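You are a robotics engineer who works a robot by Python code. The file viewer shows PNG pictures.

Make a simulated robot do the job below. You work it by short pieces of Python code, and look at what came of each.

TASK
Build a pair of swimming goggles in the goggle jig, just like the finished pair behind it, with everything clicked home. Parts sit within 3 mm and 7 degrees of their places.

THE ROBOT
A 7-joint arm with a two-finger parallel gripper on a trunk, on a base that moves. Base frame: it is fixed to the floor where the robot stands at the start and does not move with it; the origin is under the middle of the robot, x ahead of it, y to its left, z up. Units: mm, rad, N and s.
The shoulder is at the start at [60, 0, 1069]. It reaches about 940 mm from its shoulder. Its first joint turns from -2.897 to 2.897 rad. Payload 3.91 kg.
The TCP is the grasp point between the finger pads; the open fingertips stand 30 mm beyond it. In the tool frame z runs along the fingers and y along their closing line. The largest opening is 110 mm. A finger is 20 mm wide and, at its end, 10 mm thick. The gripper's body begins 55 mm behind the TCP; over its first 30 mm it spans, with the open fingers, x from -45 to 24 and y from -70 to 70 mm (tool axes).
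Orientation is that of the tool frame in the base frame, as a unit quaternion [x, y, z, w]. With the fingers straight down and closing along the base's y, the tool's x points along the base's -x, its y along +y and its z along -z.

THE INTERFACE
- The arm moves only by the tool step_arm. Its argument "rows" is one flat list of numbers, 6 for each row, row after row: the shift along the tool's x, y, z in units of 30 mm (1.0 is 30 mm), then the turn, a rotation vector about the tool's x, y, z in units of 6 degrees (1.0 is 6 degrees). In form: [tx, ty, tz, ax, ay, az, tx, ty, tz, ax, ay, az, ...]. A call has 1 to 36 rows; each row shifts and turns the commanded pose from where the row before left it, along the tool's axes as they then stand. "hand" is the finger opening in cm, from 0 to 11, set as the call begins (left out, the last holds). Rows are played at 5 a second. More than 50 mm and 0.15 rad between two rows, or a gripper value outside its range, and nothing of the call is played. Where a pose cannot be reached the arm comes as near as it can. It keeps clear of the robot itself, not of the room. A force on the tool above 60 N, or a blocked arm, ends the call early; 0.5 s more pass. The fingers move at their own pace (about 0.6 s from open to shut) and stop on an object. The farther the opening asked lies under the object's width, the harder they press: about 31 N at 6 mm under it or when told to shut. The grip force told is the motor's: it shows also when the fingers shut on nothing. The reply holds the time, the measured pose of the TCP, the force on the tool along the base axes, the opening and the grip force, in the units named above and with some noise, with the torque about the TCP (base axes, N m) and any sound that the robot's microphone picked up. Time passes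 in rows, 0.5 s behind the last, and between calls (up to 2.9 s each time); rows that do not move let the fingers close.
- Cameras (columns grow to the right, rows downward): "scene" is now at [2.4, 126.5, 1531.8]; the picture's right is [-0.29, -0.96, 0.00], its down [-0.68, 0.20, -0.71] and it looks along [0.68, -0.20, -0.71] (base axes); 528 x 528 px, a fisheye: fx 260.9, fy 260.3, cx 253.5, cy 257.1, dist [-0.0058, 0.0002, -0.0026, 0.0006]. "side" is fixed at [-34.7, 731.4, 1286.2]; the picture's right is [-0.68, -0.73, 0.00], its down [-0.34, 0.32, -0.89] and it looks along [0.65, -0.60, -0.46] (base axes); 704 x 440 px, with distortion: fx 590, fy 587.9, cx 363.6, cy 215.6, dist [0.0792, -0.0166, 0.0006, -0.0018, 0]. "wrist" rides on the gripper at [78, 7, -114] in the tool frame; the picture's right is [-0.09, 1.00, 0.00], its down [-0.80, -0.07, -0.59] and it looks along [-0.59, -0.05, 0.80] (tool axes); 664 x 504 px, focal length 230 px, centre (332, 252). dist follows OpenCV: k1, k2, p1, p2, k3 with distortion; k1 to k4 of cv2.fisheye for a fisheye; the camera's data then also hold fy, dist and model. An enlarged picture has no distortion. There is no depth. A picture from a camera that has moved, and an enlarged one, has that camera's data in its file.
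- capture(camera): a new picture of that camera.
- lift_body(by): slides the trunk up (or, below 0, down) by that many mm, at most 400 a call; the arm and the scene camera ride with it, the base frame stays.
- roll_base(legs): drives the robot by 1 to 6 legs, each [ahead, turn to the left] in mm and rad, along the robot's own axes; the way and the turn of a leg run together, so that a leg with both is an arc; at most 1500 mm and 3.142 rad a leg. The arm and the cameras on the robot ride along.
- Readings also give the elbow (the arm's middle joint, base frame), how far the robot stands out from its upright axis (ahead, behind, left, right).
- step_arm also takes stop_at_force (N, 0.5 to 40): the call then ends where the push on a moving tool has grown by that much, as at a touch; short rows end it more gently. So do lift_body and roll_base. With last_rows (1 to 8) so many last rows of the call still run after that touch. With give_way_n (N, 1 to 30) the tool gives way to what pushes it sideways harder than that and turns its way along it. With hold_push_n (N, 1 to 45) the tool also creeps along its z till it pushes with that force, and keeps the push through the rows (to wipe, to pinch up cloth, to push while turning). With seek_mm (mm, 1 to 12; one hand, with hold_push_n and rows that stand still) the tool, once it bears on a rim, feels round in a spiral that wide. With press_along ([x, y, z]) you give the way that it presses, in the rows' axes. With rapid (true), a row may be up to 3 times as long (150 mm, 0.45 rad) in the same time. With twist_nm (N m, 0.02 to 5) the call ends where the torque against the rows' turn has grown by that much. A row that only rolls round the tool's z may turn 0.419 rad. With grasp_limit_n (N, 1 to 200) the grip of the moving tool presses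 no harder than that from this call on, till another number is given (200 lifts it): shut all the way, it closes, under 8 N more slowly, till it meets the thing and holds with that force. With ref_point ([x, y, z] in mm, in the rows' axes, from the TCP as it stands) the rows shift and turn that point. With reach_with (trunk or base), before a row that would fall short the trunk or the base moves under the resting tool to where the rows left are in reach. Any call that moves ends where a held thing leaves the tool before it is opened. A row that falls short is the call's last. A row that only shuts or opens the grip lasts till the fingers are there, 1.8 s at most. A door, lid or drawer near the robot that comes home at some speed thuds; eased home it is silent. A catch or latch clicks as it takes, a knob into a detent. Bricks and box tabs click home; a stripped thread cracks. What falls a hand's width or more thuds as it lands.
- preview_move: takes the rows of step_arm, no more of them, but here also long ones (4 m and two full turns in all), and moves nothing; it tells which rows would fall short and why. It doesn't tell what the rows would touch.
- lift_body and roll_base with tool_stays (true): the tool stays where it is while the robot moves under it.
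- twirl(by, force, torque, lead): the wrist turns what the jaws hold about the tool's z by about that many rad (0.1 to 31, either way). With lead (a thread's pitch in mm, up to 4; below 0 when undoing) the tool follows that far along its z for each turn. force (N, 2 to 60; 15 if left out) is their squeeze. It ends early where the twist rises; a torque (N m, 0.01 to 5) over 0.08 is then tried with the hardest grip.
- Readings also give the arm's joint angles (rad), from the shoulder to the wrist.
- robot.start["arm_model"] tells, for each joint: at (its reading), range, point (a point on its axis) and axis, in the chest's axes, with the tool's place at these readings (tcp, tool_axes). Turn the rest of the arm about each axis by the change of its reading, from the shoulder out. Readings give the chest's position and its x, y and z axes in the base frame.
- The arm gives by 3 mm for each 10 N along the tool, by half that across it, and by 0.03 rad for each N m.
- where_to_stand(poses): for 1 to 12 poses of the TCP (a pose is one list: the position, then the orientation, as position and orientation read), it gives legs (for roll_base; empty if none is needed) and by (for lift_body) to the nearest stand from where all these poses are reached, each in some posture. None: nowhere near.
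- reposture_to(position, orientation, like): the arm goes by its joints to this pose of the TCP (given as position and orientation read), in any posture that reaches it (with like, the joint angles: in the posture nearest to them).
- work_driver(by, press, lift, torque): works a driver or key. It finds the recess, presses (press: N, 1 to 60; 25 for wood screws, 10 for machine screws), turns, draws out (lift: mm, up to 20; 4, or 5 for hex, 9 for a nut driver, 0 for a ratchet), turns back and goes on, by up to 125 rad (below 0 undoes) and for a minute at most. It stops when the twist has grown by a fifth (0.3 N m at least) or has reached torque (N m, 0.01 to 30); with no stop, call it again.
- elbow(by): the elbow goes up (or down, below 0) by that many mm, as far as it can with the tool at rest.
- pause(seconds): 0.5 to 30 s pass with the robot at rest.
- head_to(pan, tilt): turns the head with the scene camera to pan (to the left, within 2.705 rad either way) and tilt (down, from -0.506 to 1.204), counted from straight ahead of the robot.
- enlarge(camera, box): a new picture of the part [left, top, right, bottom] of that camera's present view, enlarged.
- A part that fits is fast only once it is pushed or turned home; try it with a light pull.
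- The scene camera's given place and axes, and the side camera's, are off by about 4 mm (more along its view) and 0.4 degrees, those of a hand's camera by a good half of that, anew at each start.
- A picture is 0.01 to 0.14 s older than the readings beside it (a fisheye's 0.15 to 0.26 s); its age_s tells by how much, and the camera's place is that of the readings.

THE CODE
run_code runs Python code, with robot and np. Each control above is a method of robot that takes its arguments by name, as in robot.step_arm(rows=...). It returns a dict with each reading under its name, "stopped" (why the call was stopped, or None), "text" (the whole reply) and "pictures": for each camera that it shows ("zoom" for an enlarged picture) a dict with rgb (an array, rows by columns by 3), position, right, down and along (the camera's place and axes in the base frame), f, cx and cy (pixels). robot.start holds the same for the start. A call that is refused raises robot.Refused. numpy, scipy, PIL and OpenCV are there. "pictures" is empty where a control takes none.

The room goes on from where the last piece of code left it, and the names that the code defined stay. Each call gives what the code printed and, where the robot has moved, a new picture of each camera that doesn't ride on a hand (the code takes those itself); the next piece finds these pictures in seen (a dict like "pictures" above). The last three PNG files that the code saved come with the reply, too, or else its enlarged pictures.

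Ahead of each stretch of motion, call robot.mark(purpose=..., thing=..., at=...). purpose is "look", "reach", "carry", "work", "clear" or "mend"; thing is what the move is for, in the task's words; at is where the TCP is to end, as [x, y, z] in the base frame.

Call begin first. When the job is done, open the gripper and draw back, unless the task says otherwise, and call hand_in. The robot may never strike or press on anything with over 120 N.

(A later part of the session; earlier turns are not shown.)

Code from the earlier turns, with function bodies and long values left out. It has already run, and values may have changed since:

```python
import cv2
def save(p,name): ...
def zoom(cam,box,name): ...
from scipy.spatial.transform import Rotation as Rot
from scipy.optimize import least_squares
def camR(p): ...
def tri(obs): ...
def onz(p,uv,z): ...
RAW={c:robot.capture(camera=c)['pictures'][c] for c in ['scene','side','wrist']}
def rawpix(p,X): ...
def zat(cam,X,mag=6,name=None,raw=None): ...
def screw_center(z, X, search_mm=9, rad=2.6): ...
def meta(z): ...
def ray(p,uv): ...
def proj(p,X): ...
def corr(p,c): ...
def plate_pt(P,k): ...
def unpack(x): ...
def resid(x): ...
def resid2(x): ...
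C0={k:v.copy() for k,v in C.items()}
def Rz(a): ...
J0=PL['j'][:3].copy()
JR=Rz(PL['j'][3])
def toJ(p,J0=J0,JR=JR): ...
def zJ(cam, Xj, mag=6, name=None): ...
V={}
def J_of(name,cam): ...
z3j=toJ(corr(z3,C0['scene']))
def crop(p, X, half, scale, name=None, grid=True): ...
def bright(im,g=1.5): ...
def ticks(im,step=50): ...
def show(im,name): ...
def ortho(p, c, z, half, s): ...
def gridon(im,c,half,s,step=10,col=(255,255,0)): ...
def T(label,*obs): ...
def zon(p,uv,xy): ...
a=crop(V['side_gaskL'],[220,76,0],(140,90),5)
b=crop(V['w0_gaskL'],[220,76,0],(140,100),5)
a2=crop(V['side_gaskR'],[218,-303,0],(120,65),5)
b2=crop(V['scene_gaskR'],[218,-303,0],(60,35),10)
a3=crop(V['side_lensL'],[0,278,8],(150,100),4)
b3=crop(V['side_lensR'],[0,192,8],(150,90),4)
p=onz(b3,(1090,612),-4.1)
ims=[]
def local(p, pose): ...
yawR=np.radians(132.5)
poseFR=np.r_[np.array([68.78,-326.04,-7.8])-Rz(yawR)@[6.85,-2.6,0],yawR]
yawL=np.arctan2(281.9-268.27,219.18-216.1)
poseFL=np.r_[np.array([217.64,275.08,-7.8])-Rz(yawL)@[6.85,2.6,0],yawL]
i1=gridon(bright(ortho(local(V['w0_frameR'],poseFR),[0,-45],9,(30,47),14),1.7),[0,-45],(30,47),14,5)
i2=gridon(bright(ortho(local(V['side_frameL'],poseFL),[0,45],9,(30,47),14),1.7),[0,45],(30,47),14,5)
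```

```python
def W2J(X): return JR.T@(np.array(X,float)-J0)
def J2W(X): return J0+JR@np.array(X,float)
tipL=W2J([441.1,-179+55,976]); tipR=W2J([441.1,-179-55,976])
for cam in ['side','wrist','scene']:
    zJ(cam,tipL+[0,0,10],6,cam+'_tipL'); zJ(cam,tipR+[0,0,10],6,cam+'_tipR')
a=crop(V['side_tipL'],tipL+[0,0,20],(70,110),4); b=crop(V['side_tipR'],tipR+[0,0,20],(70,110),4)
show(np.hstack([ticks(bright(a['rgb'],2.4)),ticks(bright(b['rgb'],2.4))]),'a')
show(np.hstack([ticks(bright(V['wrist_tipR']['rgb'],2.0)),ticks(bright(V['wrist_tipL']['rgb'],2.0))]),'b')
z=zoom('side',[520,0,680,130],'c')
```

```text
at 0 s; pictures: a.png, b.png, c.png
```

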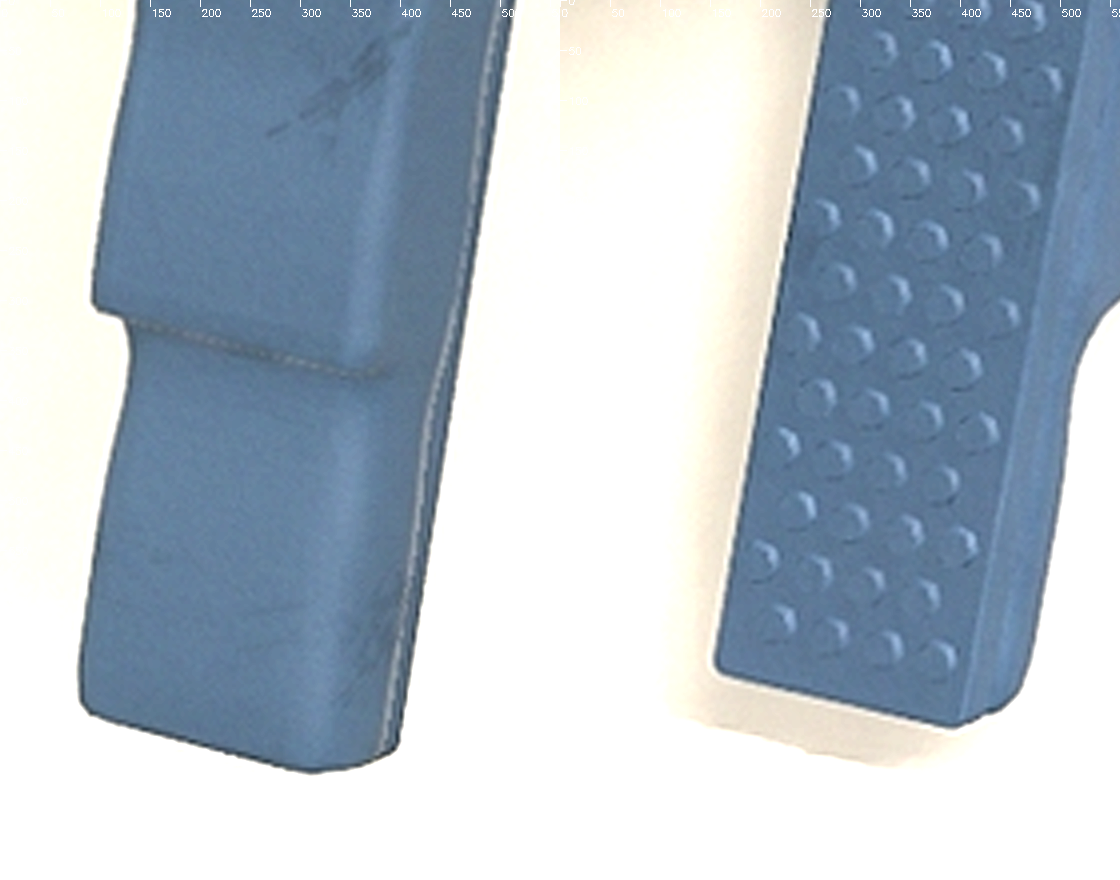

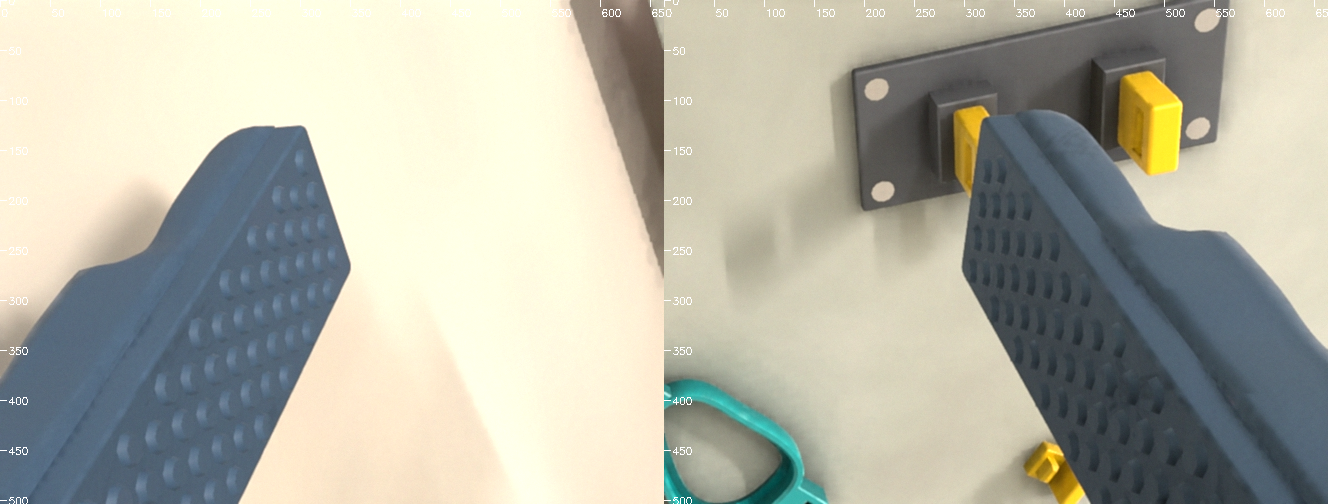

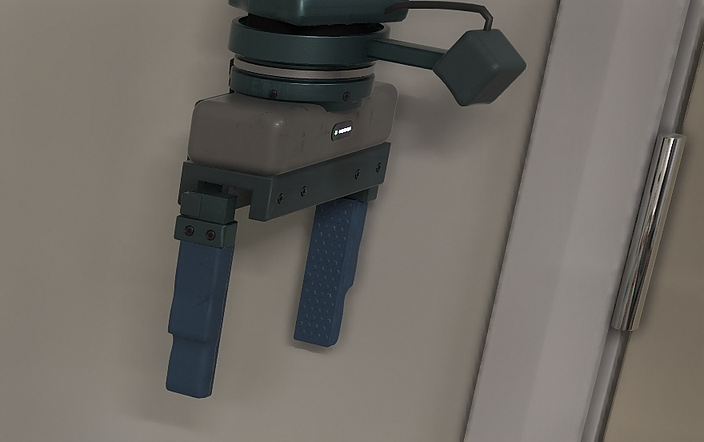

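```python
p1=T('R -x',(b,(398,728)),(V['wrist_tipR'],(304,125))); p2=T('R +x',(b,(152,670)),(V['wrist_tipR'],(351,268))); p3=T('L -x',(a,(399,748)),(V['wrist_tipL'],(319,117)))
p4=onz(V['wrist_tipL'],(297,270),p3[2])
for p in (p1,p2,p3,p4): print(J2W(p))
print(J2W((p1+p2+p3+p4)/4))
R0=Rot.from_quat([0,1,0,0]).as_matrix()
def toolR(yawJ): return JR@Rz(yawJ)@R0     # base frame; yaw 0: closing along the jig's y, camera on the robot's side
AM=robot.start['arm_model']
def fk(q,chest=np.array([-0.2,-0.9,1068.0])):
    R=np.eye(3); t=np.zeros(3); pts=[]
    for i in range(7):
        ax=np.array(AM['axis'][i]); ax=ax/np.linalg.norm(ax); p=np.array(AM['point'][i]); Ri=Rot.from_rotvec(ax*(q[i]-AM['at'][i])).as_matrix()
        pts.append(R@p+t+chest); t=R@(p-Ri@p)+t; R=R@Ri
    return R@np.array(AM['tcp'])+t+chest, R@np.array(AM['tool_axes']).T, pts
def rowsto(p0,Ra,p1,Rb):
    return list(Ra.T@(p1-p0)/30)+list(np.degrees(Rot.from_matrix(Ra.T@Rb).as_rotvec())/6)
P0=np.array([441.1,-179.2,1006.0])
for n,X,yw in [('bridge',[133,-191,28],55),('bridge',[133,-191,28],-125),('jig',[0,0,35],90),('jig',[0,0,35],-90),('frameL',[170,280,25],-13),('frameL',[170,280,25],167),('frameR',[108,-299,25],42),('frameR',[108,-299,25],-138),('gaskR',[218,-303,30],60),('lensL',[0,280,35],90),('lensL',[0,280,35],-90)]:
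    r=robot.preview_move(rows=rowsto(P0,R0,J2W(X),toolR(np.radians(yw)))); print(n,yw,r['text'])
```

```text
R -x [-129.4  -387.25  218.74] res 0.01
R +x [-110.17 -389.96  218.72] res 0.03
L -x [-114.21 -276.76  219.  ] res 0.02
[ 429.54 -235.89  977.04]
[ 448.96 -235.92  977.02]
[ 429.37 -124.36  977.3 ]
[ 448.63 -124.5   977.3 ]
[ 439.13 -180.17  977.16]
bridge 55 every row is in reach
bridge -125 every row is in reach
jig 90 every row is in reach
jig -90 every row is in reach
frameL -13 would fall short: row 1 (row 1: the arm is stretched; short by 13.0 mm and 0.0 rad; no clear posture reaches the last pose from here; it does with the base 100.0 mm ahead and 0.0 to the left; it does with the tool turned by [0.524, -0.052, 0.0] rad about the base axes; with reach_with the robot looks for a place from which the rows are in reach)
frameL 167 would fall short: row 1 (row 1: the arm is stretched; short by 11.0 mm and 0.035 rad; no clear posture reaches the last pose from here; it does with the base 100.0 mm ahead and 0.0 to the left; it does with the tool turned by [0.524, -0.052, 0.0] rad about the base axes; with reach_with the robot looks for a place from which the rows are in reach)
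frameR 42 every row is in reach
frameR -138 every row is in reach
gaskR 60 every row is in reach
lensL 90 every row is in reach
lensL -90 every row is in reach
at 0 s; pictures: scene, side
```

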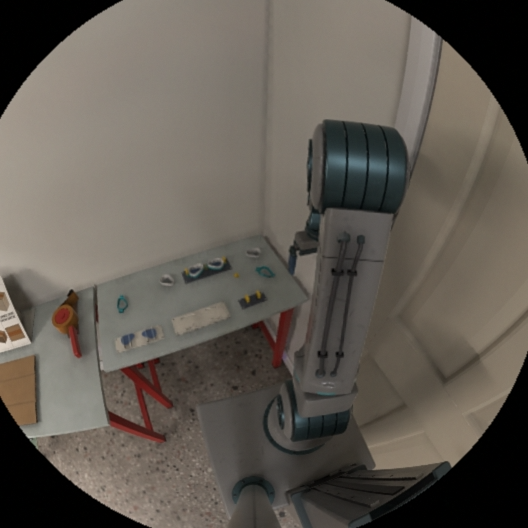

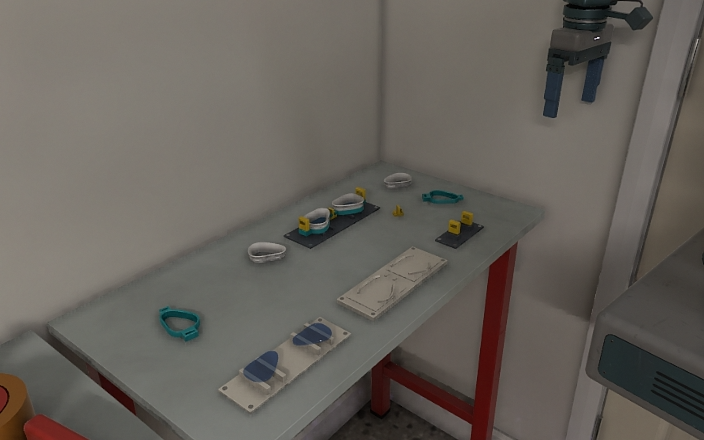

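```python
zw=zoom('wrist',[250,0,500,190],'a'); zs=zoom('scene',[170,330,370,528],'b')
show(ticks(bright(zw['rgb'],1.5)),'a'); show(ticks(bright(zs['rgb'],1.5)),'b')
def quat(R): return list(Rot.from_matrix(R).as_quat())
poses=[list(J2W(X))+quat(toolR(np.radians(yw))) for X,yw in [([170,280,25],-13),([170,280,90],-13),([218,-303,30],60),([0,0,35],-90),([0,280,35],-90),([0,-220,45],-90)]]
print(robot.where_to_stand(poses=poses)['text'])
```

```text
legs: [[0.0, 0.464], [167.7, 0.0], [0.0, -0.464]]
by: 0.0
at 0 s; pictures: scene, side, a.png, b.png
```

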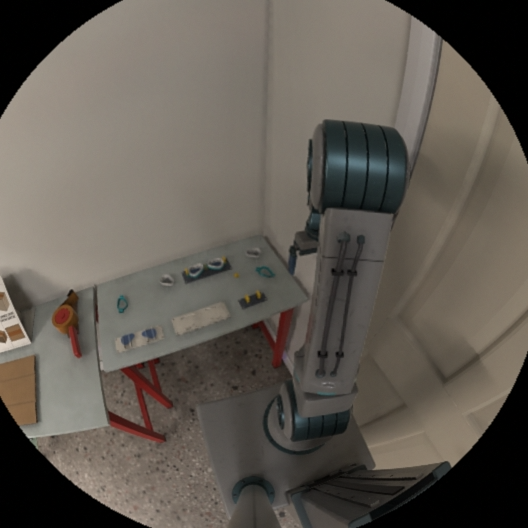

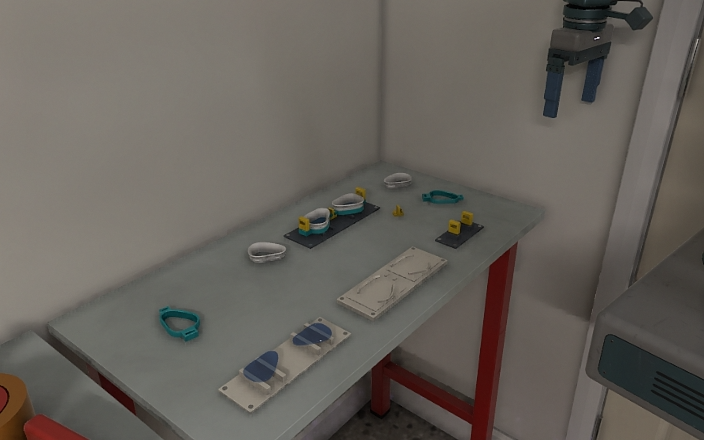

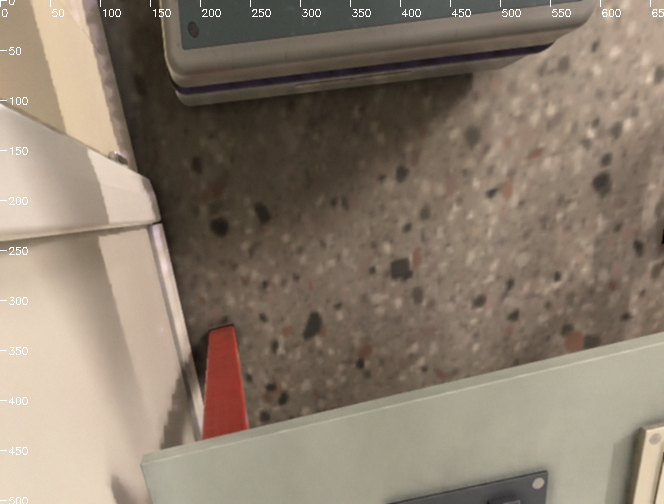

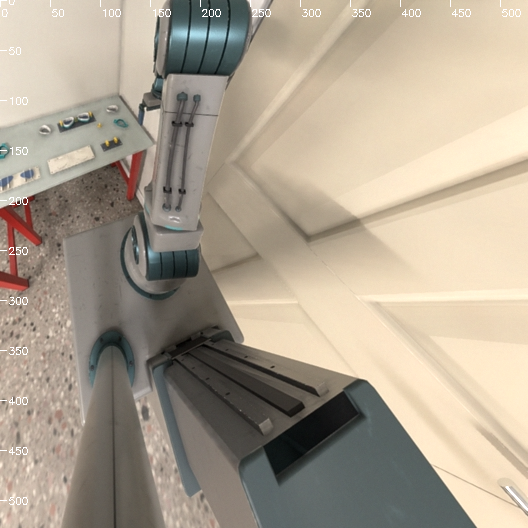

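```python
zwc=corr(zw,C0['wrist']); zsc=corr(zs,C0['scene'])
for n,uv,z in [('door foot',(98,0),0),('door foot',(140,175),0),('jamb',(153,182),0),('jamb',(162,222),0),('skirting',(200,390),0),('table corner',(142,457),750),('leg foot',(210,327),0),('leg foot',(233,324),0)]:
    X=onz(zwc,uv,z); print(n,X,W2J(X))
for z in [0,50,100,200,300]: print('base corner',z,onz(zwc,(178,107),z), onz(zwc,(168,85),z))
for z in [850,880,900]: print('chest',z,onz(zsc,(64,238),z),onz(zsc,(243,343),z))
sj=corr(RAW['side'],C0['side'])
zz=corr(zoom('side',[0,0,704,440],'full'),C0['side']); show(ticks(bright(zz['rgb'],1.4)),'a')
for n,uv in [('back right',(440,106)),('back left',(22,228)),('front left',(15,462))]:
    print(n,onz(z3j,uv,-8))
```

```text
door foot [ 132.7  -305.92    0.  ] [-433.05 -415.75 -758.3 ]
door foot [ 307.35 -280.98    0.  ] [-256.64 -415.09 -758.3 ]
jamb [ 316.71 -263.64    0.  ] [-244.97 -399.21 -758.3 ]
jamb [ 363.83 -257.29    0.  ] [-197.43 -399.4  -758.3 ]
skirting [ 599.09 -225.2     0.  ] [  40.   -400.01 -758.3 ]
table corner [ 475.16 -229.15  750.  ] [ -83.29 -386.86   -8.3 ]
leg foot [ 506.3  -199.31    0.  ] [ -48.33 -361.59 -758.3 ]
leg foot [ 505.27 -162.01    0.  ] [ -44.22 -324.5  -758.3 ]
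base corner 0 [ 240.65 -217.91    0.  ] [ 217.86 -228.51    0.  ]
base corner 50 [ 246.1  -215.93   50.  ] [ 224.34 -226.05   50.  ]
base corner 100 [ 251.56 -213.95  100.  ] [ 230.81 -223.6   100.  ]
base corner 200 [ 262.48 -209.98  200.  ] [ 243.76 -218.69  200.  ]
base corner 300 [ 273.39 -206.01  300.  ] [ 256.71 -213.77  300.  ]
chest 850 [177.53 219.88 850.  ] [-143.51 -143.62  850.  ]
chest 880 [169.74 215.76 880.  ] [-137.16 -131.73  880.  ]
chest 900 [164.54 213.01 900.  ] [-132.93 -123.81  900.  ]
back right [ 320.88 -403.69   -8.  ]
back left [326.36 387.92  -8.  ]
front left [-79.15 386.88  -8.  ]
at 0 s; pictures: full.png, a.png
```

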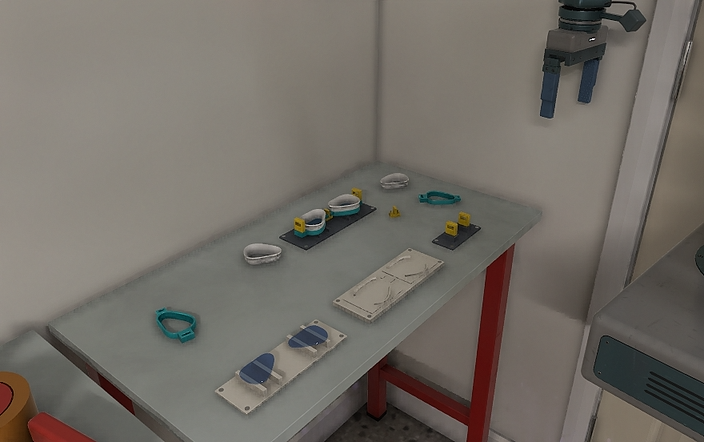

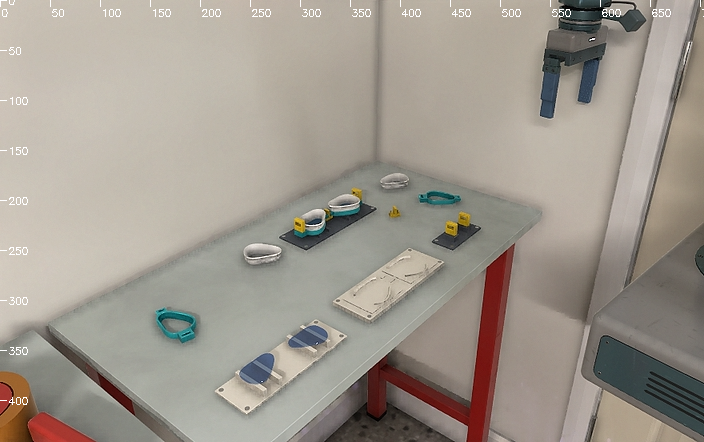

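```python
from scipy.ndimage import map_coordinates, gaussian_filter
NH=7
TH=np.linspace(0,2*np.pi,180,endpoint=False)
CEN=np.array([0,43.0])
def curve(co,side=1,off=0.0):
    r=co[0]+sum(co[2*k-1]*np.cos(k*TH)+co[2*k]*np.sin(k*TH) for k in range(1,(len(co)+1)//2))
    P=CEN+np.c_[r*np.cos(TH),r*np.sin(TH)]
    t=np.roll(P,-1,0)-np.roll(P,1,0); t/=np.linalg.norm(t,axis=1)[:,None]; N=np.c_[t[:,1],-t[:,0]]
    P=P+N*np.reshape(off,(-1,1))
    return P*[1,side],N*[1,side]
def place(P,z,pose):
    X=np.c_[P,np.broadcast_to(z,len(P))]
    R=Rz(pose[3])
    if len(pose)>4: R=R@Rot.from_rotvec([pose[4],pose[5],0]).as_matrix()
    return X@R.T+pose[:3]
def find_edges(img,uv,nrm,rng,sign=0,step=0.25):
    # img: HxW or HxWxC float ; returns offset along nrm and strength
    s=np.arange(-rng,rng+1e-6,step)
    xs=uv[:,0,None]+nrm[:,0,None]*s; ys=uv[:,1,None]+nrm[:,1,None]*s
    im=img if img.ndim==3 else img[...,None]
    g=np.stack([np.gradient(map_coordinates(im[...,c],[ys,xs],order=3,mode='nearest'),step,axis=1) for c in range(im.shape[2])],-1)
    g=np.linalg.norm(g,axis=-1) if sign==0 else g[...,0]*sign
    i=np.clip(g.argmax(1),1,len(s)-2); k=np.arange(len(uv))
    den=g[k,i-1]-2*g[k,i]+g[k,i+1]; d=np.where(den<-1e-9,0.5*(g[k,i-1]-g[k,i+1])/np.minimum(den,-1e-9),0)
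    inside=(xs.min(1)>1)&(xs.max(1)<im.shape[1]-2)&(ys.min(1)>1)&(ys.max(1)<im.shape[0]-2)&(g.argmax(1)>0)&(g.argmax(1)<len(s)-1)
    return s[i]+np.clip(d,-1,1)*step, g[k,i]*inside
def chan(p,kind):
    key='_'+kind
    if key not in p:
        f=p['rgb'].astype(float)
        if kind=='blue': c=(f[...,2]-f[...,0])/(f.sum(-1)+10)*300
        elif kind=='teal': c=((f[...,1]+f[...,2])/2-f[...,0])/(f.sum(-1)+10)*300
        elif kind=='yellow': c=((f[...,0]+f[...,1])/2-f[...,2])/(f.sum(-1)+10)*300
        elif kind=='gray': c=f.mean(-1)
        else: c=f
        p[key]=gaussian_filter(c,(0.8,0.8) if c.ndim==2 else (0.8,0.8,0))
    return p[key]
def fit(model,x0,ranges=(8,5,3,2),prior=None,minstr=2.0,verbose=True):
    # model(x) -> list of (cam, X(n,3), tangent(n,3), outward(n,3), mask, channel, sign)
    x=np.array(x0,float)
    for rng in ranges:
        data=[]
        for cam,X,Tn,Nn,mask,kind,sign in model(x):
            uv=proj(cam,X); t=proj(cam,X+0.1*Tn)-uv; t/=np.linalg.norm(t,axis=1)[:,None]+1e-12; n=np.c_[t[:,1],-t[:,0]]
            o=proj(cam,X+0.1*Nn)-uv; n*=np.where((n*o).sum(1)<0,-1,1)[:,None]
            d,st=find_edges(chan(cam,kind),uv,n,rng,sign); ok=mask&(st>minstr)
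            data.append((ok,uv[ok]+n[ok]*d[ok,None],n[ok]))
        def res(x):
            r=[((proj(m[0],m[1][ok])-e)*n).sum(1) for m,(ok,e,n) in zip(model(x),data) if ok.any()]
            if prior is not None: r.append(prior(x))
            return np.concatenate(r)
        s=least_squares(res,x,loss='cauchy',f_scale=max(0.4,rng/5),x_scale='jac'); x=s.x
    if verbose: print('  n',len(s.fun),'med %.2f'%np.median(np.abs(s.fun)),'inl %.2f'%np.mean(np.abs(s.fun)<0.7))
    fit.last=s
    return x
def overlay(items,cam,scale=3,g=1.5,pad=20):
    pts=[(proj(cam,m[1]),m[4]) for m in items if m[0] is cam]
    allp=np.vstack([p for p,_ in pts]); l,t=np.maximum(allp.min(0)-pad,0).astype(int); r,b=(allp.max(0)+pad).astype(int)
    im=cv2.resize(bright(cam['rgb'][t:b,l:r],g),None,fx=scale,fy=scale,interpolation=cv2.INTER_CUBIC)
    for p,mk in pts:
        for u,v in p[mk]: cv2.circle(im,(int(round(((u-l+.5)*scale-.5)*16)),int(round(((v-t+.5)*scale-.5)*16))),16,(255,0,0),-1,cv2.LINE_AA,4)
    return im
def stack(ims,ax=1):
    m=max(i.shape[1-ax] for i in ims)
    return np.concatenate([np.pad(i,[(0,m-i.shape[0]) if ax==1 else (0,0),(0,m-i.shape[1]) if ax==0 else (0,0),(0,0)]) for i in ims],ax)
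def ring(cam,co,side,off,z,pose):
    P,N=curve(co,side,off); X=place(P,z,pose); Nn=place(P+N,z,pose)-X; Tn=np.roll(X,-1,0)-np.roll(X,1,0); Tn/=np.linalg.norm(Tn,axis=1)[:,None]
    v=cam['position']-X; v/=np.linalg.norm(v,axis=1)[:,None]
    return X,Tn,Nn,(v*Nn).sum(1)
def lens_items(cam,co,side,pose,th,lo=0.2):
    X,Tn,Nn,f=ring(cam,co,side,0,lo,pose); X2,T2,N2,f2=ring(cam,co,side,0,th,pose)
    return [(cam,X,Tn,Nn,f>0.02,'rgb',0),(cam,X2,T2,N2,f2<-0.02,'rgb',0)]
pts=np.array([(17.8,25),(17.8,35),(18,48),(17.3,57),(14.5,64),(8,67.2),(0,67.6),(-8,66.7),(-15,63.3),(-19.3,57),(-20.3,52),(-19,45),(-14.5,36),(-8,26),(-2,19),(3,15.8),(8,14.8),(13,16.2),(16.5,20)])-CEN
ang=np.arctan2(pts[:,1],pts[:,0]); rr=np.interp(TH,ang%(2*np.pi),np.linalg.norm(pts,axis=1),period=2*np.pi)
NH=9
A=np.c_[np.ones(180),np.stack([f(k*TH) for k in range(1,NH+1) for f in (np.cos,np.sin)],1)]; co0=np.linalg.lstsq(A,rr,rcond=None)[0]
def m_lens(x):
    co=x[7:]; it=[]
    for c in ['side','scene']:
        it+=lens_items(V[c+'_lensL'],co,1,np.r_[x[0],x[1],5.9,x[2]],x[6])+lens_items(V[c+'_lensR'],co,-1,np.r_[x[3],x[4],5.9,x[5]],x[6])
    return it
x0=np.r_[4.6,231,0,-1.8,232.5,0,2.2,co0]
xl=fit(m_lens,x0,(8,4,2),prior=lambda x:np.r_[(x[7:]-co0)*0.3,(x[2]-x[5])*300])
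print(xl[:7],np.degrees(xl[[2,5]])); CO=xl[7:]; P,_=curve(CO); print(P.min(0),P.max(0),P[P[:,0].argmin()])
print(P[(P[:,0]>16)])
it=m_lens(xl); show(stack([overlay(it,V['side_lensL'],2),overlay(it,V['side_lensR'],2)]),'a')
```

```text
n 697 med 0.15 inl 0.95
[  7.76 229.08   0.     1.26 234.18   0.     2.16] [0.11 0.11]
[-23.63  16.1 ] [14.93 69.8 ] [-23.63  53.52]
[]
at 0 s; pictures: a.png
```

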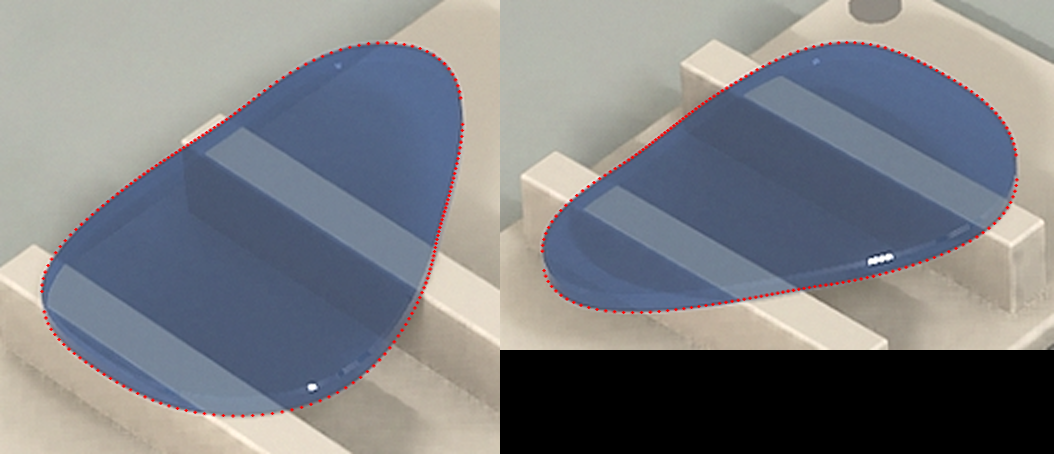

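```python
def refit(P):
    q=P-CEN; ang=np.arctan2(q[:,1],q[:,0]); A=np.c_[np.ones(len(q)),np.stack([f(k*ang) for k in range(1,13) for f in (np.cos,np.sin)],1)]
    return np.linalg.lstsq(A,np.linalg.norm(q,axis=1),rcond=None)[0]
P,_=curve(xl[7:]); sh=np.array([3.1,-1.7]); CO=refit(P+sh)
poseLL=np.r_[xl[0]-sh[0],xl[1]-sh[1],5.9,xl[2]]; poseLR=np.r_[xl[3]-sh[0],xl[4]+sh[1],5.9,xl[5]]
def seg(cam,a,b,out,pose,n=10,kind='rgb',sign=0,vis=None,trim=0.15):
    a=np.array(a,float);b=np.array(b,float); s=np.linspace(trim,1-trim,n)[:,None]; L=a+(b-a)*s
    X=place(L[:,:2],L[:,2],pose); L2=L+(b-a)/np.linalg.norm(b-a); Tn=place(L2[:,:2],L2[:,2],pose)-X; L3=L+np.array(out,float); Nn=place(L3[:,:2],L3[:,2],pose)-X
    return (cam,X,Tn,Nn,np.full(n,True if vis is None else vis),kind,sign)
def poseR(pose):
    R=Rz(pose[3])
    return R@Rot.from_rotvec([pose[4],pose[5],0]).as_matrix() if len(pose)>4 else R
def viewdir(cam,pose,c):
    v=poseR(pose).T@(cam['position']-pose[:3])-np.array(c,float); return v/np.linalg.norm(v)
def box_sil(cam,lo,hi,pose,kind,sign,skip=(),n=8,rr=0.0):
    # silhouette edges of a box (edges rounded with radius rr)
    lo=np.array(lo,float);hi=np.array(hi,float); it=[]; cp=poseR(pose).T@(cam['position']-pose[:3])
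    for ax in range(3):
        i,j=[k for k in range(3) if k!=ax]
        for si in (0,1):
            for sj in (0,1):
                a=lo.copy();b=hi.copy(); a[i]=b[i]=(lo,hi)[si][i]; a[j]=b[j]=(lo,hi)[sj][j]
                fi=(cp[i]-a[i])*(2*si-1)>0; fj=(cp[j]-a[j])*(2*sj-1)>0
                out=np.zeros(3); out[i]=2*si-1; out[j]=2*sj-1
                if rr:
                    v=cp-(a+b)/2; nn=np.zeros(3); nn[i]=abs(v[j])*out[i]; nn[j]=abs(v[i])*out[j]; nn/=np.linalg.norm(nn); dd=rr*(nn-out); a=a+dd; b=b+dd
                vis=(fi!=fj) and ((i,si) not in skip) and ((j,sj) not in skip)
                it.append(seg(cam,a,b,out,pose,n,kind,sign,vis))
    return it
def frame_items(cam,side,pose,g):
    # g: outer off top, outer off bottom, inner off, small tab x centre, small tab end, big tab x centre, big tab end, ledge off
    it=[]
    X,Tn,Nn,f=ring(cam,CO,side,g[0],8.6,pose); P,N=curve(CO,1,3)
    notab=~(((P[:,1]<20)&(np.abs(P[:,0]-6.9)<11))|((P[:,1]>60)&(np.abs(P[:,0])<13)))
    it.append((cam,X,Tn,Nn,(f<-0.02)&notab,'rgb',0))
    X,Tn,Nn,f=ring(cam,CO,side,g[1],0.4,pose); it.append((cam,X,Tn,Nn,(f>0.02)&notab,'rgb',0))
    X,Tn,Nn,f=ring(cam,CO,side,g[2],8.2,pose); it.append((cam,X,Tn,Nn,(f<-0.15),'gray',1))
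    X,Tn,Nn,f=ring(cam,CO,side,g[7],0.0,pose); it.append((cam,X,Tn,Nn,(f<-0.45),'rgb',0))
    for (xc,hw,y0,y1,z0) in [(g[3],6.95,g[4],11,4),(g[5],9.45,g[6],72,0)]:
        ya,yb=sorted([y0*side,y1*side]); inner=(1,1 if y1*side==yb else 0)
        it+=box_sil(cam,[xc-hw,ya,z0],[xc+hw,yb,9],pose,'rgb',0,skip=[inner],rr=0.5)
    return it
def m_frames(x):
    g=x[8:]; it=[]
    for k in ['side_frameL','scene_frameL']: it+=frame_items(V[k],1,x[0:4],g)
    for k in ['side_frameR','scene_frameR','w0_frameR']: it+=frame_items(V[k],-1,x[4:8],g)
    return it
x0=np.r_[poseFL,poseFR,3.3,3.3,0.4,6.85,2.6,0,84,-2.2]
xf=fit(m_frames,x0,(4,3,2,2)); print(xf, np.degrees(xf[[3,7]]))
it=m_frames(xf); show(stack([stack([overlay(it,V['side_frameL'],2),overlay(it,V['scene_frameL'],3)]),stack([overlay(it,V['side_frameR'],2),overlay(it,V['w0_frameR'],2)])],0),'a')
```

```text
n 1547 med 0.28 inl 0.79
[ 218.72  267.2    -7.84    1.34   71.81 -333.5    -7.67    2.32    3.63    3.59    0.47    7.49    2.63    0.21   84.39   -2.73] [ 76.96 132.87]
at 0 s; pictures: a.png
```

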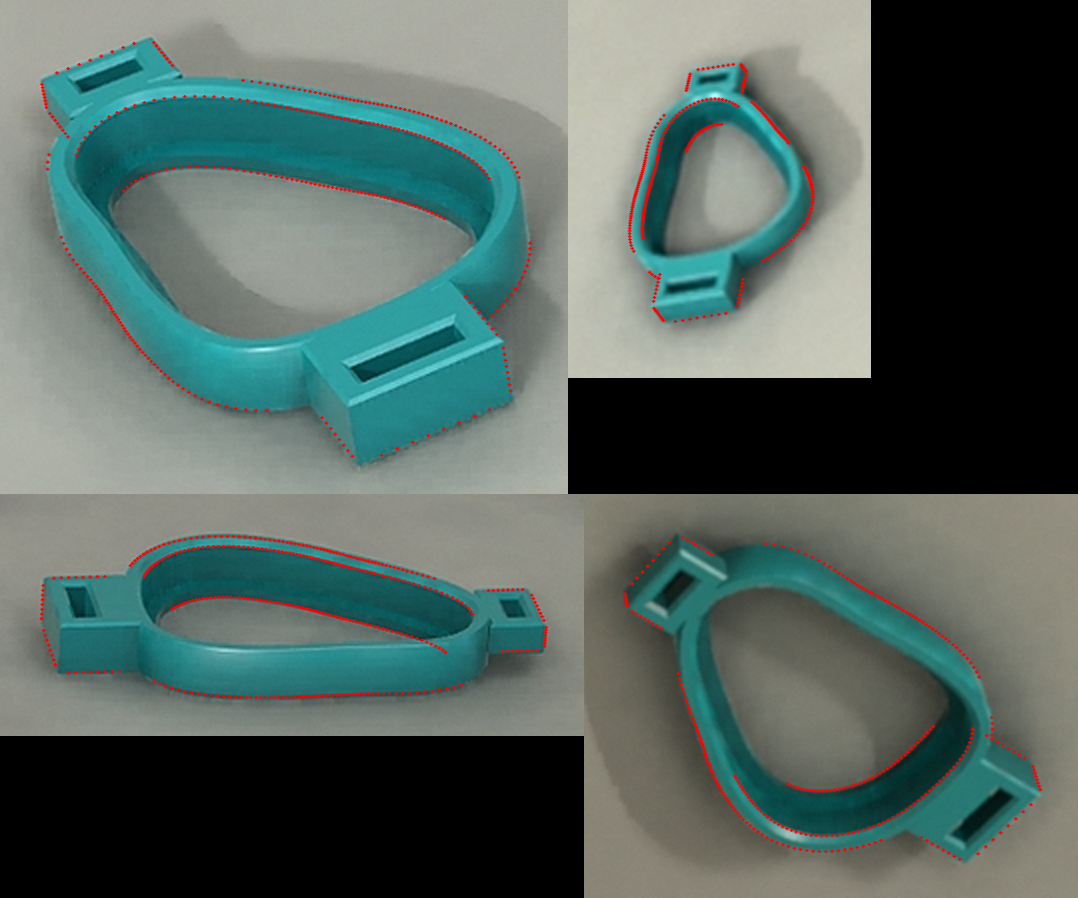

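```python
def nest_items(cam,side,pose,g):
    P,N=curve(CO,1,4); wall=((N[:,0]>0.5)&(P[:,1]>23)&(P[:,1]<66))|((N[:,0]<-0.5)&(P[:,1]>26)&(P[:,1]<64))
    it=[]
    X,Tn,Nn,f=ring(cam,CO,side,g[0],g[1],pose); it.append((cam,X,Tn,Nn,wall&(f<-0.1),'gray',1))
    X,Tn,Nn,f=ring(cam,CO,side,g[2],g[4],pose); it.append((cam,X,Tn,Nn,wall,'gray',0))
    X,Tn,Nn,f=ring(cam,CO,side,g[3],g[4],pose); it.append((cam,X,Tn,Nn,wall,'gray',-1))
    return it
def m_nest(x):
    it=[]
    for c in ['side','w0']:
        it+=nest_items(V[c+'_jigL'],1,np.r_[x[0],x[1],0,x[2]],x[3:])+nest_items(V[c+'_jigR'],-1,np.r_[x[0],-x[1],0,-x[2]],x[3:])
    return it
xn=fit(m_nest,[-0.4,0,0,4.2,3.0,6.2,8.0,5.0],(3,2,2,1.5),minstr=1.0); print(xn,np.degrees(xn[2]))
it=m_nest(xn); show(stack([stack([overlay(it,V['side_jigL'],2),overlay(it,V['side_jigR'],2)]),stack([overlay(it,V['w0_jigR'],2),overlay(it,V['w0_jigL'],2)])],0),'a')
ims=[]
for k,c in [('w0_gaskL',[220,76]),('scene_gaskL',[220,76]),('side_gaskL',[220,76]),('scene_gaskR',[218,-303]),('side_gaskR',[218,-303])]:
    ims.append(gridon(bright(ortho(V[k],c,9.0,(45,45),5),1.3),c,(45,45),5))
ims.append(gridon(bright(ortho(V['scene_refL'],[210,-48],24.0,(45,45),5),1.3),[210,-48],(45,45),5))
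show(np.vstack([np.hstack(ims[:3]),np.hstack(ims[3:])]),'b')
```

```text
n 992 med 0.28 inl 0.90
[0.17 0.09 0.01 4.32 2.98 6.34 8.43 5.06] 0.3958060027980512
at 0 s; pictures: a.png, b.png
```

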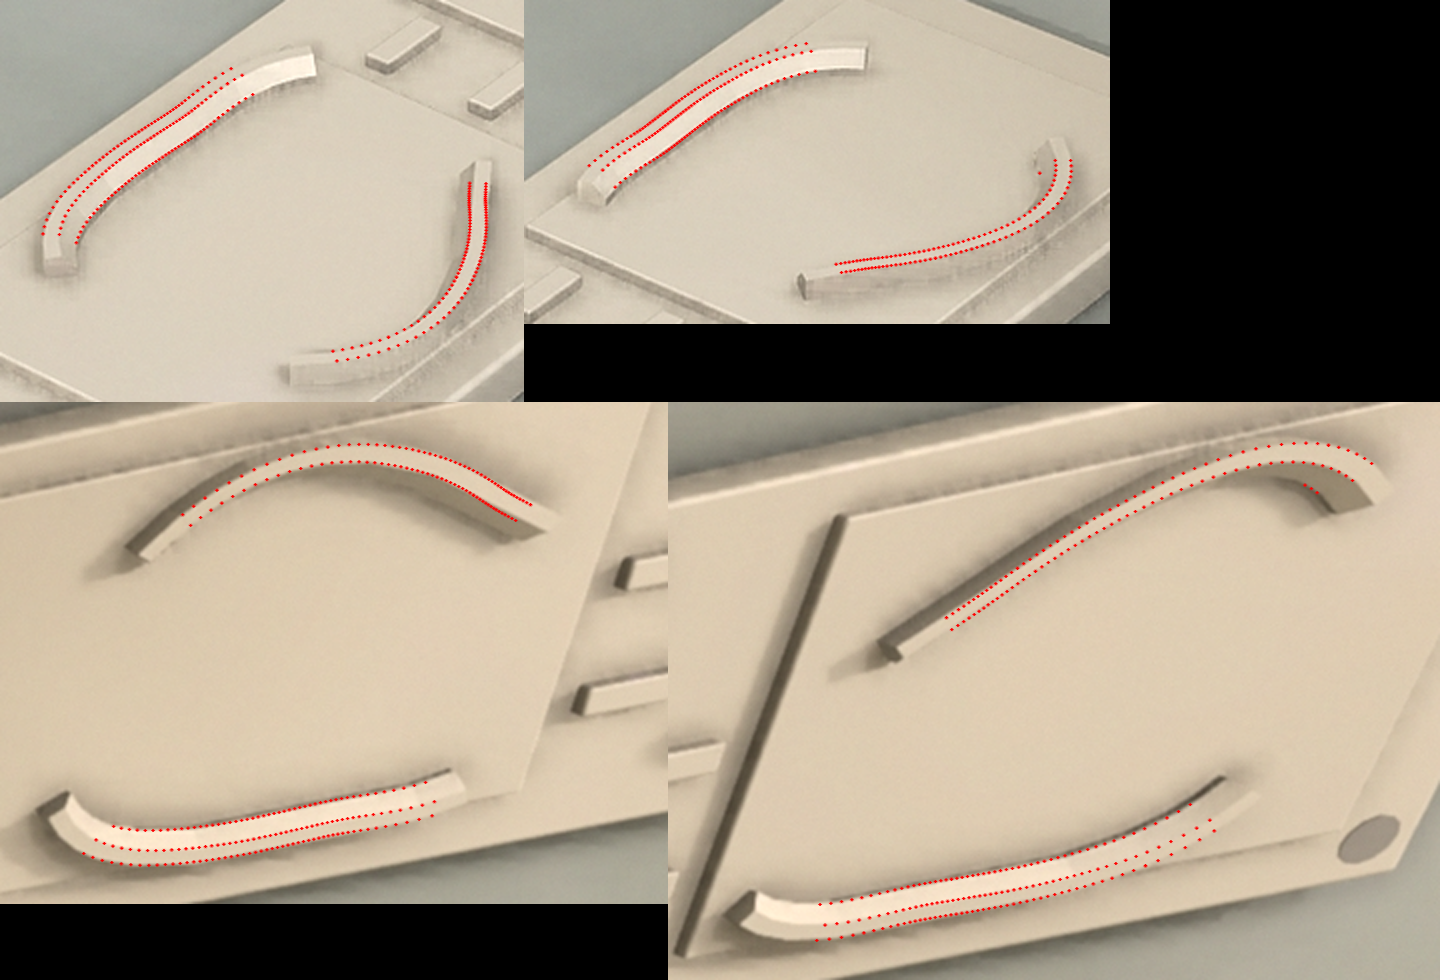

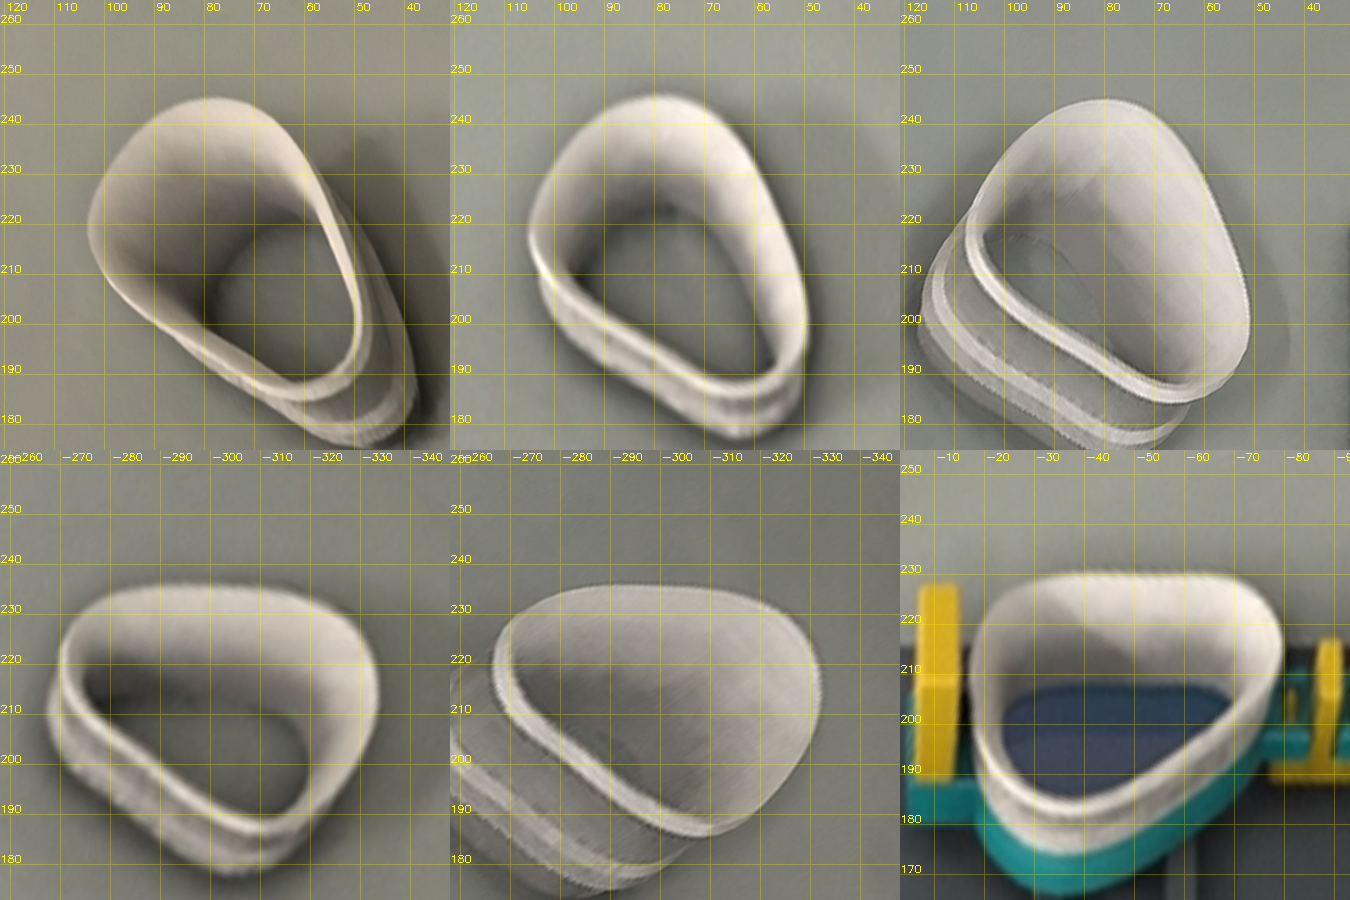

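```python
def gask_items(cam,side,pose,g):
    # g: lip off, lip z0, slope y, quad y, slope x, flange off, flange z lo, flange z hi, skirt off, lip thickness
    P,N=curve(CO,1,0); u=(P[:,1]-41)/27; zl=g[1]+g[2]*u+g[3]*u*u+g[4]*P[:,0]/20
    it=[]
    X,Tn,Nn,f=ring(cam,CO,side,g[0],zl,pose); it.append((cam,X,Tn,Nn,f<0.0,'gray',-1))
    X,Tn,Nn,f=ring(cam,CO,side,g[0],zl-g[9],pose); it.append((cam,X,Tn,Nn,f>0.3,'gray',-1))
    X,Tn,Nn,f=ring(cam,CO,side,g[5],g[6],pose); it.append((cam,X,Tn,Nn,f>0.15,'gray',-1))
    X,Tn,Nn,f=ring(cam,CO,side,g[5],g[7],pose); it.append((cam,X,Tn,Nn,(f>0.5)&(cam['cam']!='scene'),'gray',-1))
    X,Tn,Nn,f=ring(cam,CO,side,g[8],0,pose); it.append((cam,X,Tn,Nn,(f>0.7)&(cam['cam']=='side'),'rgb',0))
    return it
def m_gask(x,sL=1,sR=-1):
    it=[]
    for k in ['side_gaskL','scene_gaskL','w0_gaskL']: it+=gask_items(V[k],sL,np.r_[x[0],x[1],-7.8,x[2]],x[6:])
    for k in ['side_gaskR','scene_gaskR']: it+=gask_items(V[k],sR,np.r_[x[3],x[4],-7.8,x[5]],x[6:])
    return it
yl=np.radians(-68); cl=np.array([216.5,76.5])-Rz(yl)[:2,:2]@[0.5,44.5]; yr=np.radians(-2); cr=np.array([214,-303.5])-Rz(yr)[:2,:2]@[0.5,-44.5]
x0=np.r_[cl,yl,cr,yr,4.3,17,1,0,0,3.4,4.5,6.5,-0.5,1.0]
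xg=fit(m_gask,x0,(8,6,4,3,2,2),prior=lambda x:(x[6:]-x0[6:])*0.3,minstr=1.0); print(xg,np.degrees(xg[[2,5]]))
it=m_gask(xg); show(stack([stack([overlay(it,V['side_gaskL'],2),overlay(it,V['w0_gaskL'],2),overlay(it,V['scene_gaskL'],3)]),stack([overlay(it,V['side_gaskR'],3),overlay(it,V['scene_gaskR'],4)])],0),'a')
```

```text
n 1304 med 0.35 inl 0.79
[ 177.23   60.64   -1.17  216.05 -261.04   -0.04    4.61   15.42    0.1    -0.97    0.39    3.19    4.31    4.32   -3.69    0.67] [-66.93  -2.27]
at 0 s; pictures: a.png
```

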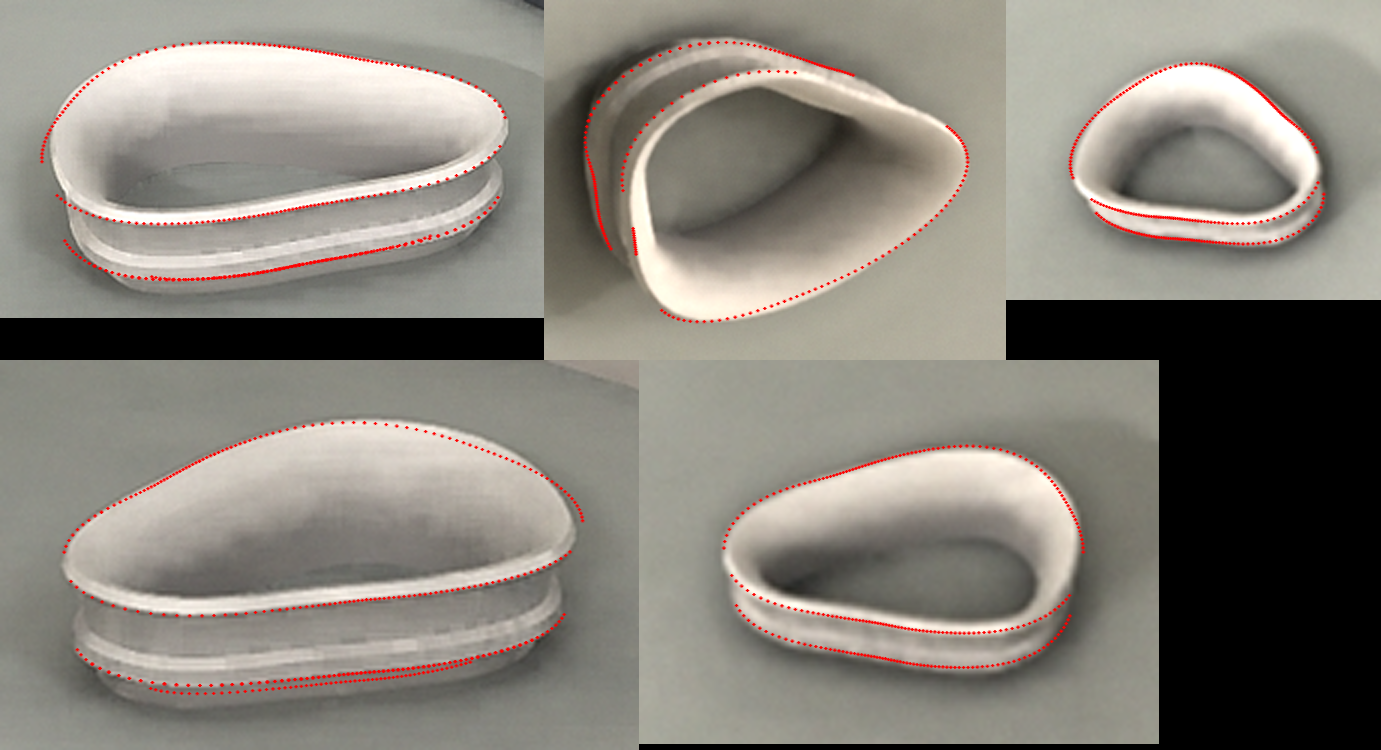

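```python
FB=np.c_[np.ones(180),np.stack([f(k*TH) for k in range(1,4) for f in (np.cos,np.sin)],1)]
def gask_items(cam,side,pose,g,seated=False):
    # g: 7 lip off, 7 lip z, flange off, flange z lo, flange z hi, skirt off, lip thickness
    ol=FB@g[:7]; zl=FB@g[7:14]; it=[]
    X,Tn,Nn,f=ring(cam,CO,side,ol,zl,pose); it.append((cam,X,Tn,Nn,f<0.0,'gray',-1))
    X,Tn,Nn,f=ring(cam,CO,side,ol+g[19],zl-g[18],pose); it.append((cam,X,Tn,Nn,f>0.25,'gray',-1))
    X,Tn,Nn,f=ring(cam,CO,side,g[14],g[15],pose); it.append((cam,X,Tn,Nn,f>0.15,'gray',-1))
    X,Tn,Nn,f=ring(cam,CO,side,g[14],g[16],pose); it.append((cam,X,Tn,Nn,(f>0.5)&(cam['cam']!='scene')&FINE,'gray',-1))
    X,Tn,Nn,f=ring(cam,CO,side,g[17],0,pose); it.append((cam,X,Tn,Nn,(f>0.7)&(cam['cam']=='side')&FINE&(not seated),'rgb',0))
    return it
def m_gask(x):
    it=[]; g=x[14:]
    for k in ['side_gaskL','scene_gaskL','w0_gaskL']: it+=gask_items(V[k],1,np.r_[x[0],x[1],-7.8,x[2]],g)
    for k in ['side_gaskR','scene_gaskR']: it+=gask_items(V[k],-1,np.r_[x[3],x[4],-7.8,x[5]],g)
    for k in ['side_refL','scene_refL']: it+=gask_items(V[k],1,x[6:10],g,True)
    for k in ['side_refR','scene_refR']: it+=gask_items(V[k],-1,x[10:14],g,True)
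    return it
g0=np.r_[4.0,0,0,0,0,0,0, 16.5,0,1.5,0,0,0,0, 3.2,4.5,6.5,-0.8,1.0,0.3]
x0=np.r_[xg[:6],210,-90,7,0,210,-90,7,0,g0]
wts=np.r_[np.zeros(6),np.tile([1,1,1,60],2),np.full(14,0.5),2,2,2,2,2,2]
FINE=False; xg2=fit(m_gask,x0,(8,6,5,4,3),prior=lambda x:(x-x0)*wts,minstr=1.0)
FINE=True; xg2=fit(m_gask,xg2,(2.5,2,2),prior=lambda x:(x-x0)*wts,minstr=1.0)
print(xg2[:14],np.degrees(xg2[[2,5,9,13]])); print(xg2[14:])
it=m_gask(xg2); show(stack([stack([overlay(it,V['side_gaskL'],2),overlay(it,V['w0_gaskL'],2),overlay(it,V['scene_gaskL'],3)]),stack([overlay(it,V['side_gaskR'],3),overlay(it,V['scene_gaskR'],4)]),stack([overlay(it,V['side_refL'],3),overlay(it,V['side_refR'],3)])],0),'a')
```

```text
n 2161 med 0.33 inl 0.80
  n 2474 med 0.31 inl 0.83
[ 176.81   60.85   -1.18  216.21 -260.97   -0.04  208.23  -89.53    7.29   -0.03  209.3   -90.2     6.99    0.01] [-67.68  -2.27  -1.44   0.64]
[ 4.23 -0.5  -0.27  0.03  0.07  0.02 -0.16 15.94 -0.   -0.04  0.15  0.17  0.08 -0.15  3.22  4.27  6.34 -0.27  1.53  0.24]
at 0 s; pictures: a.png
```

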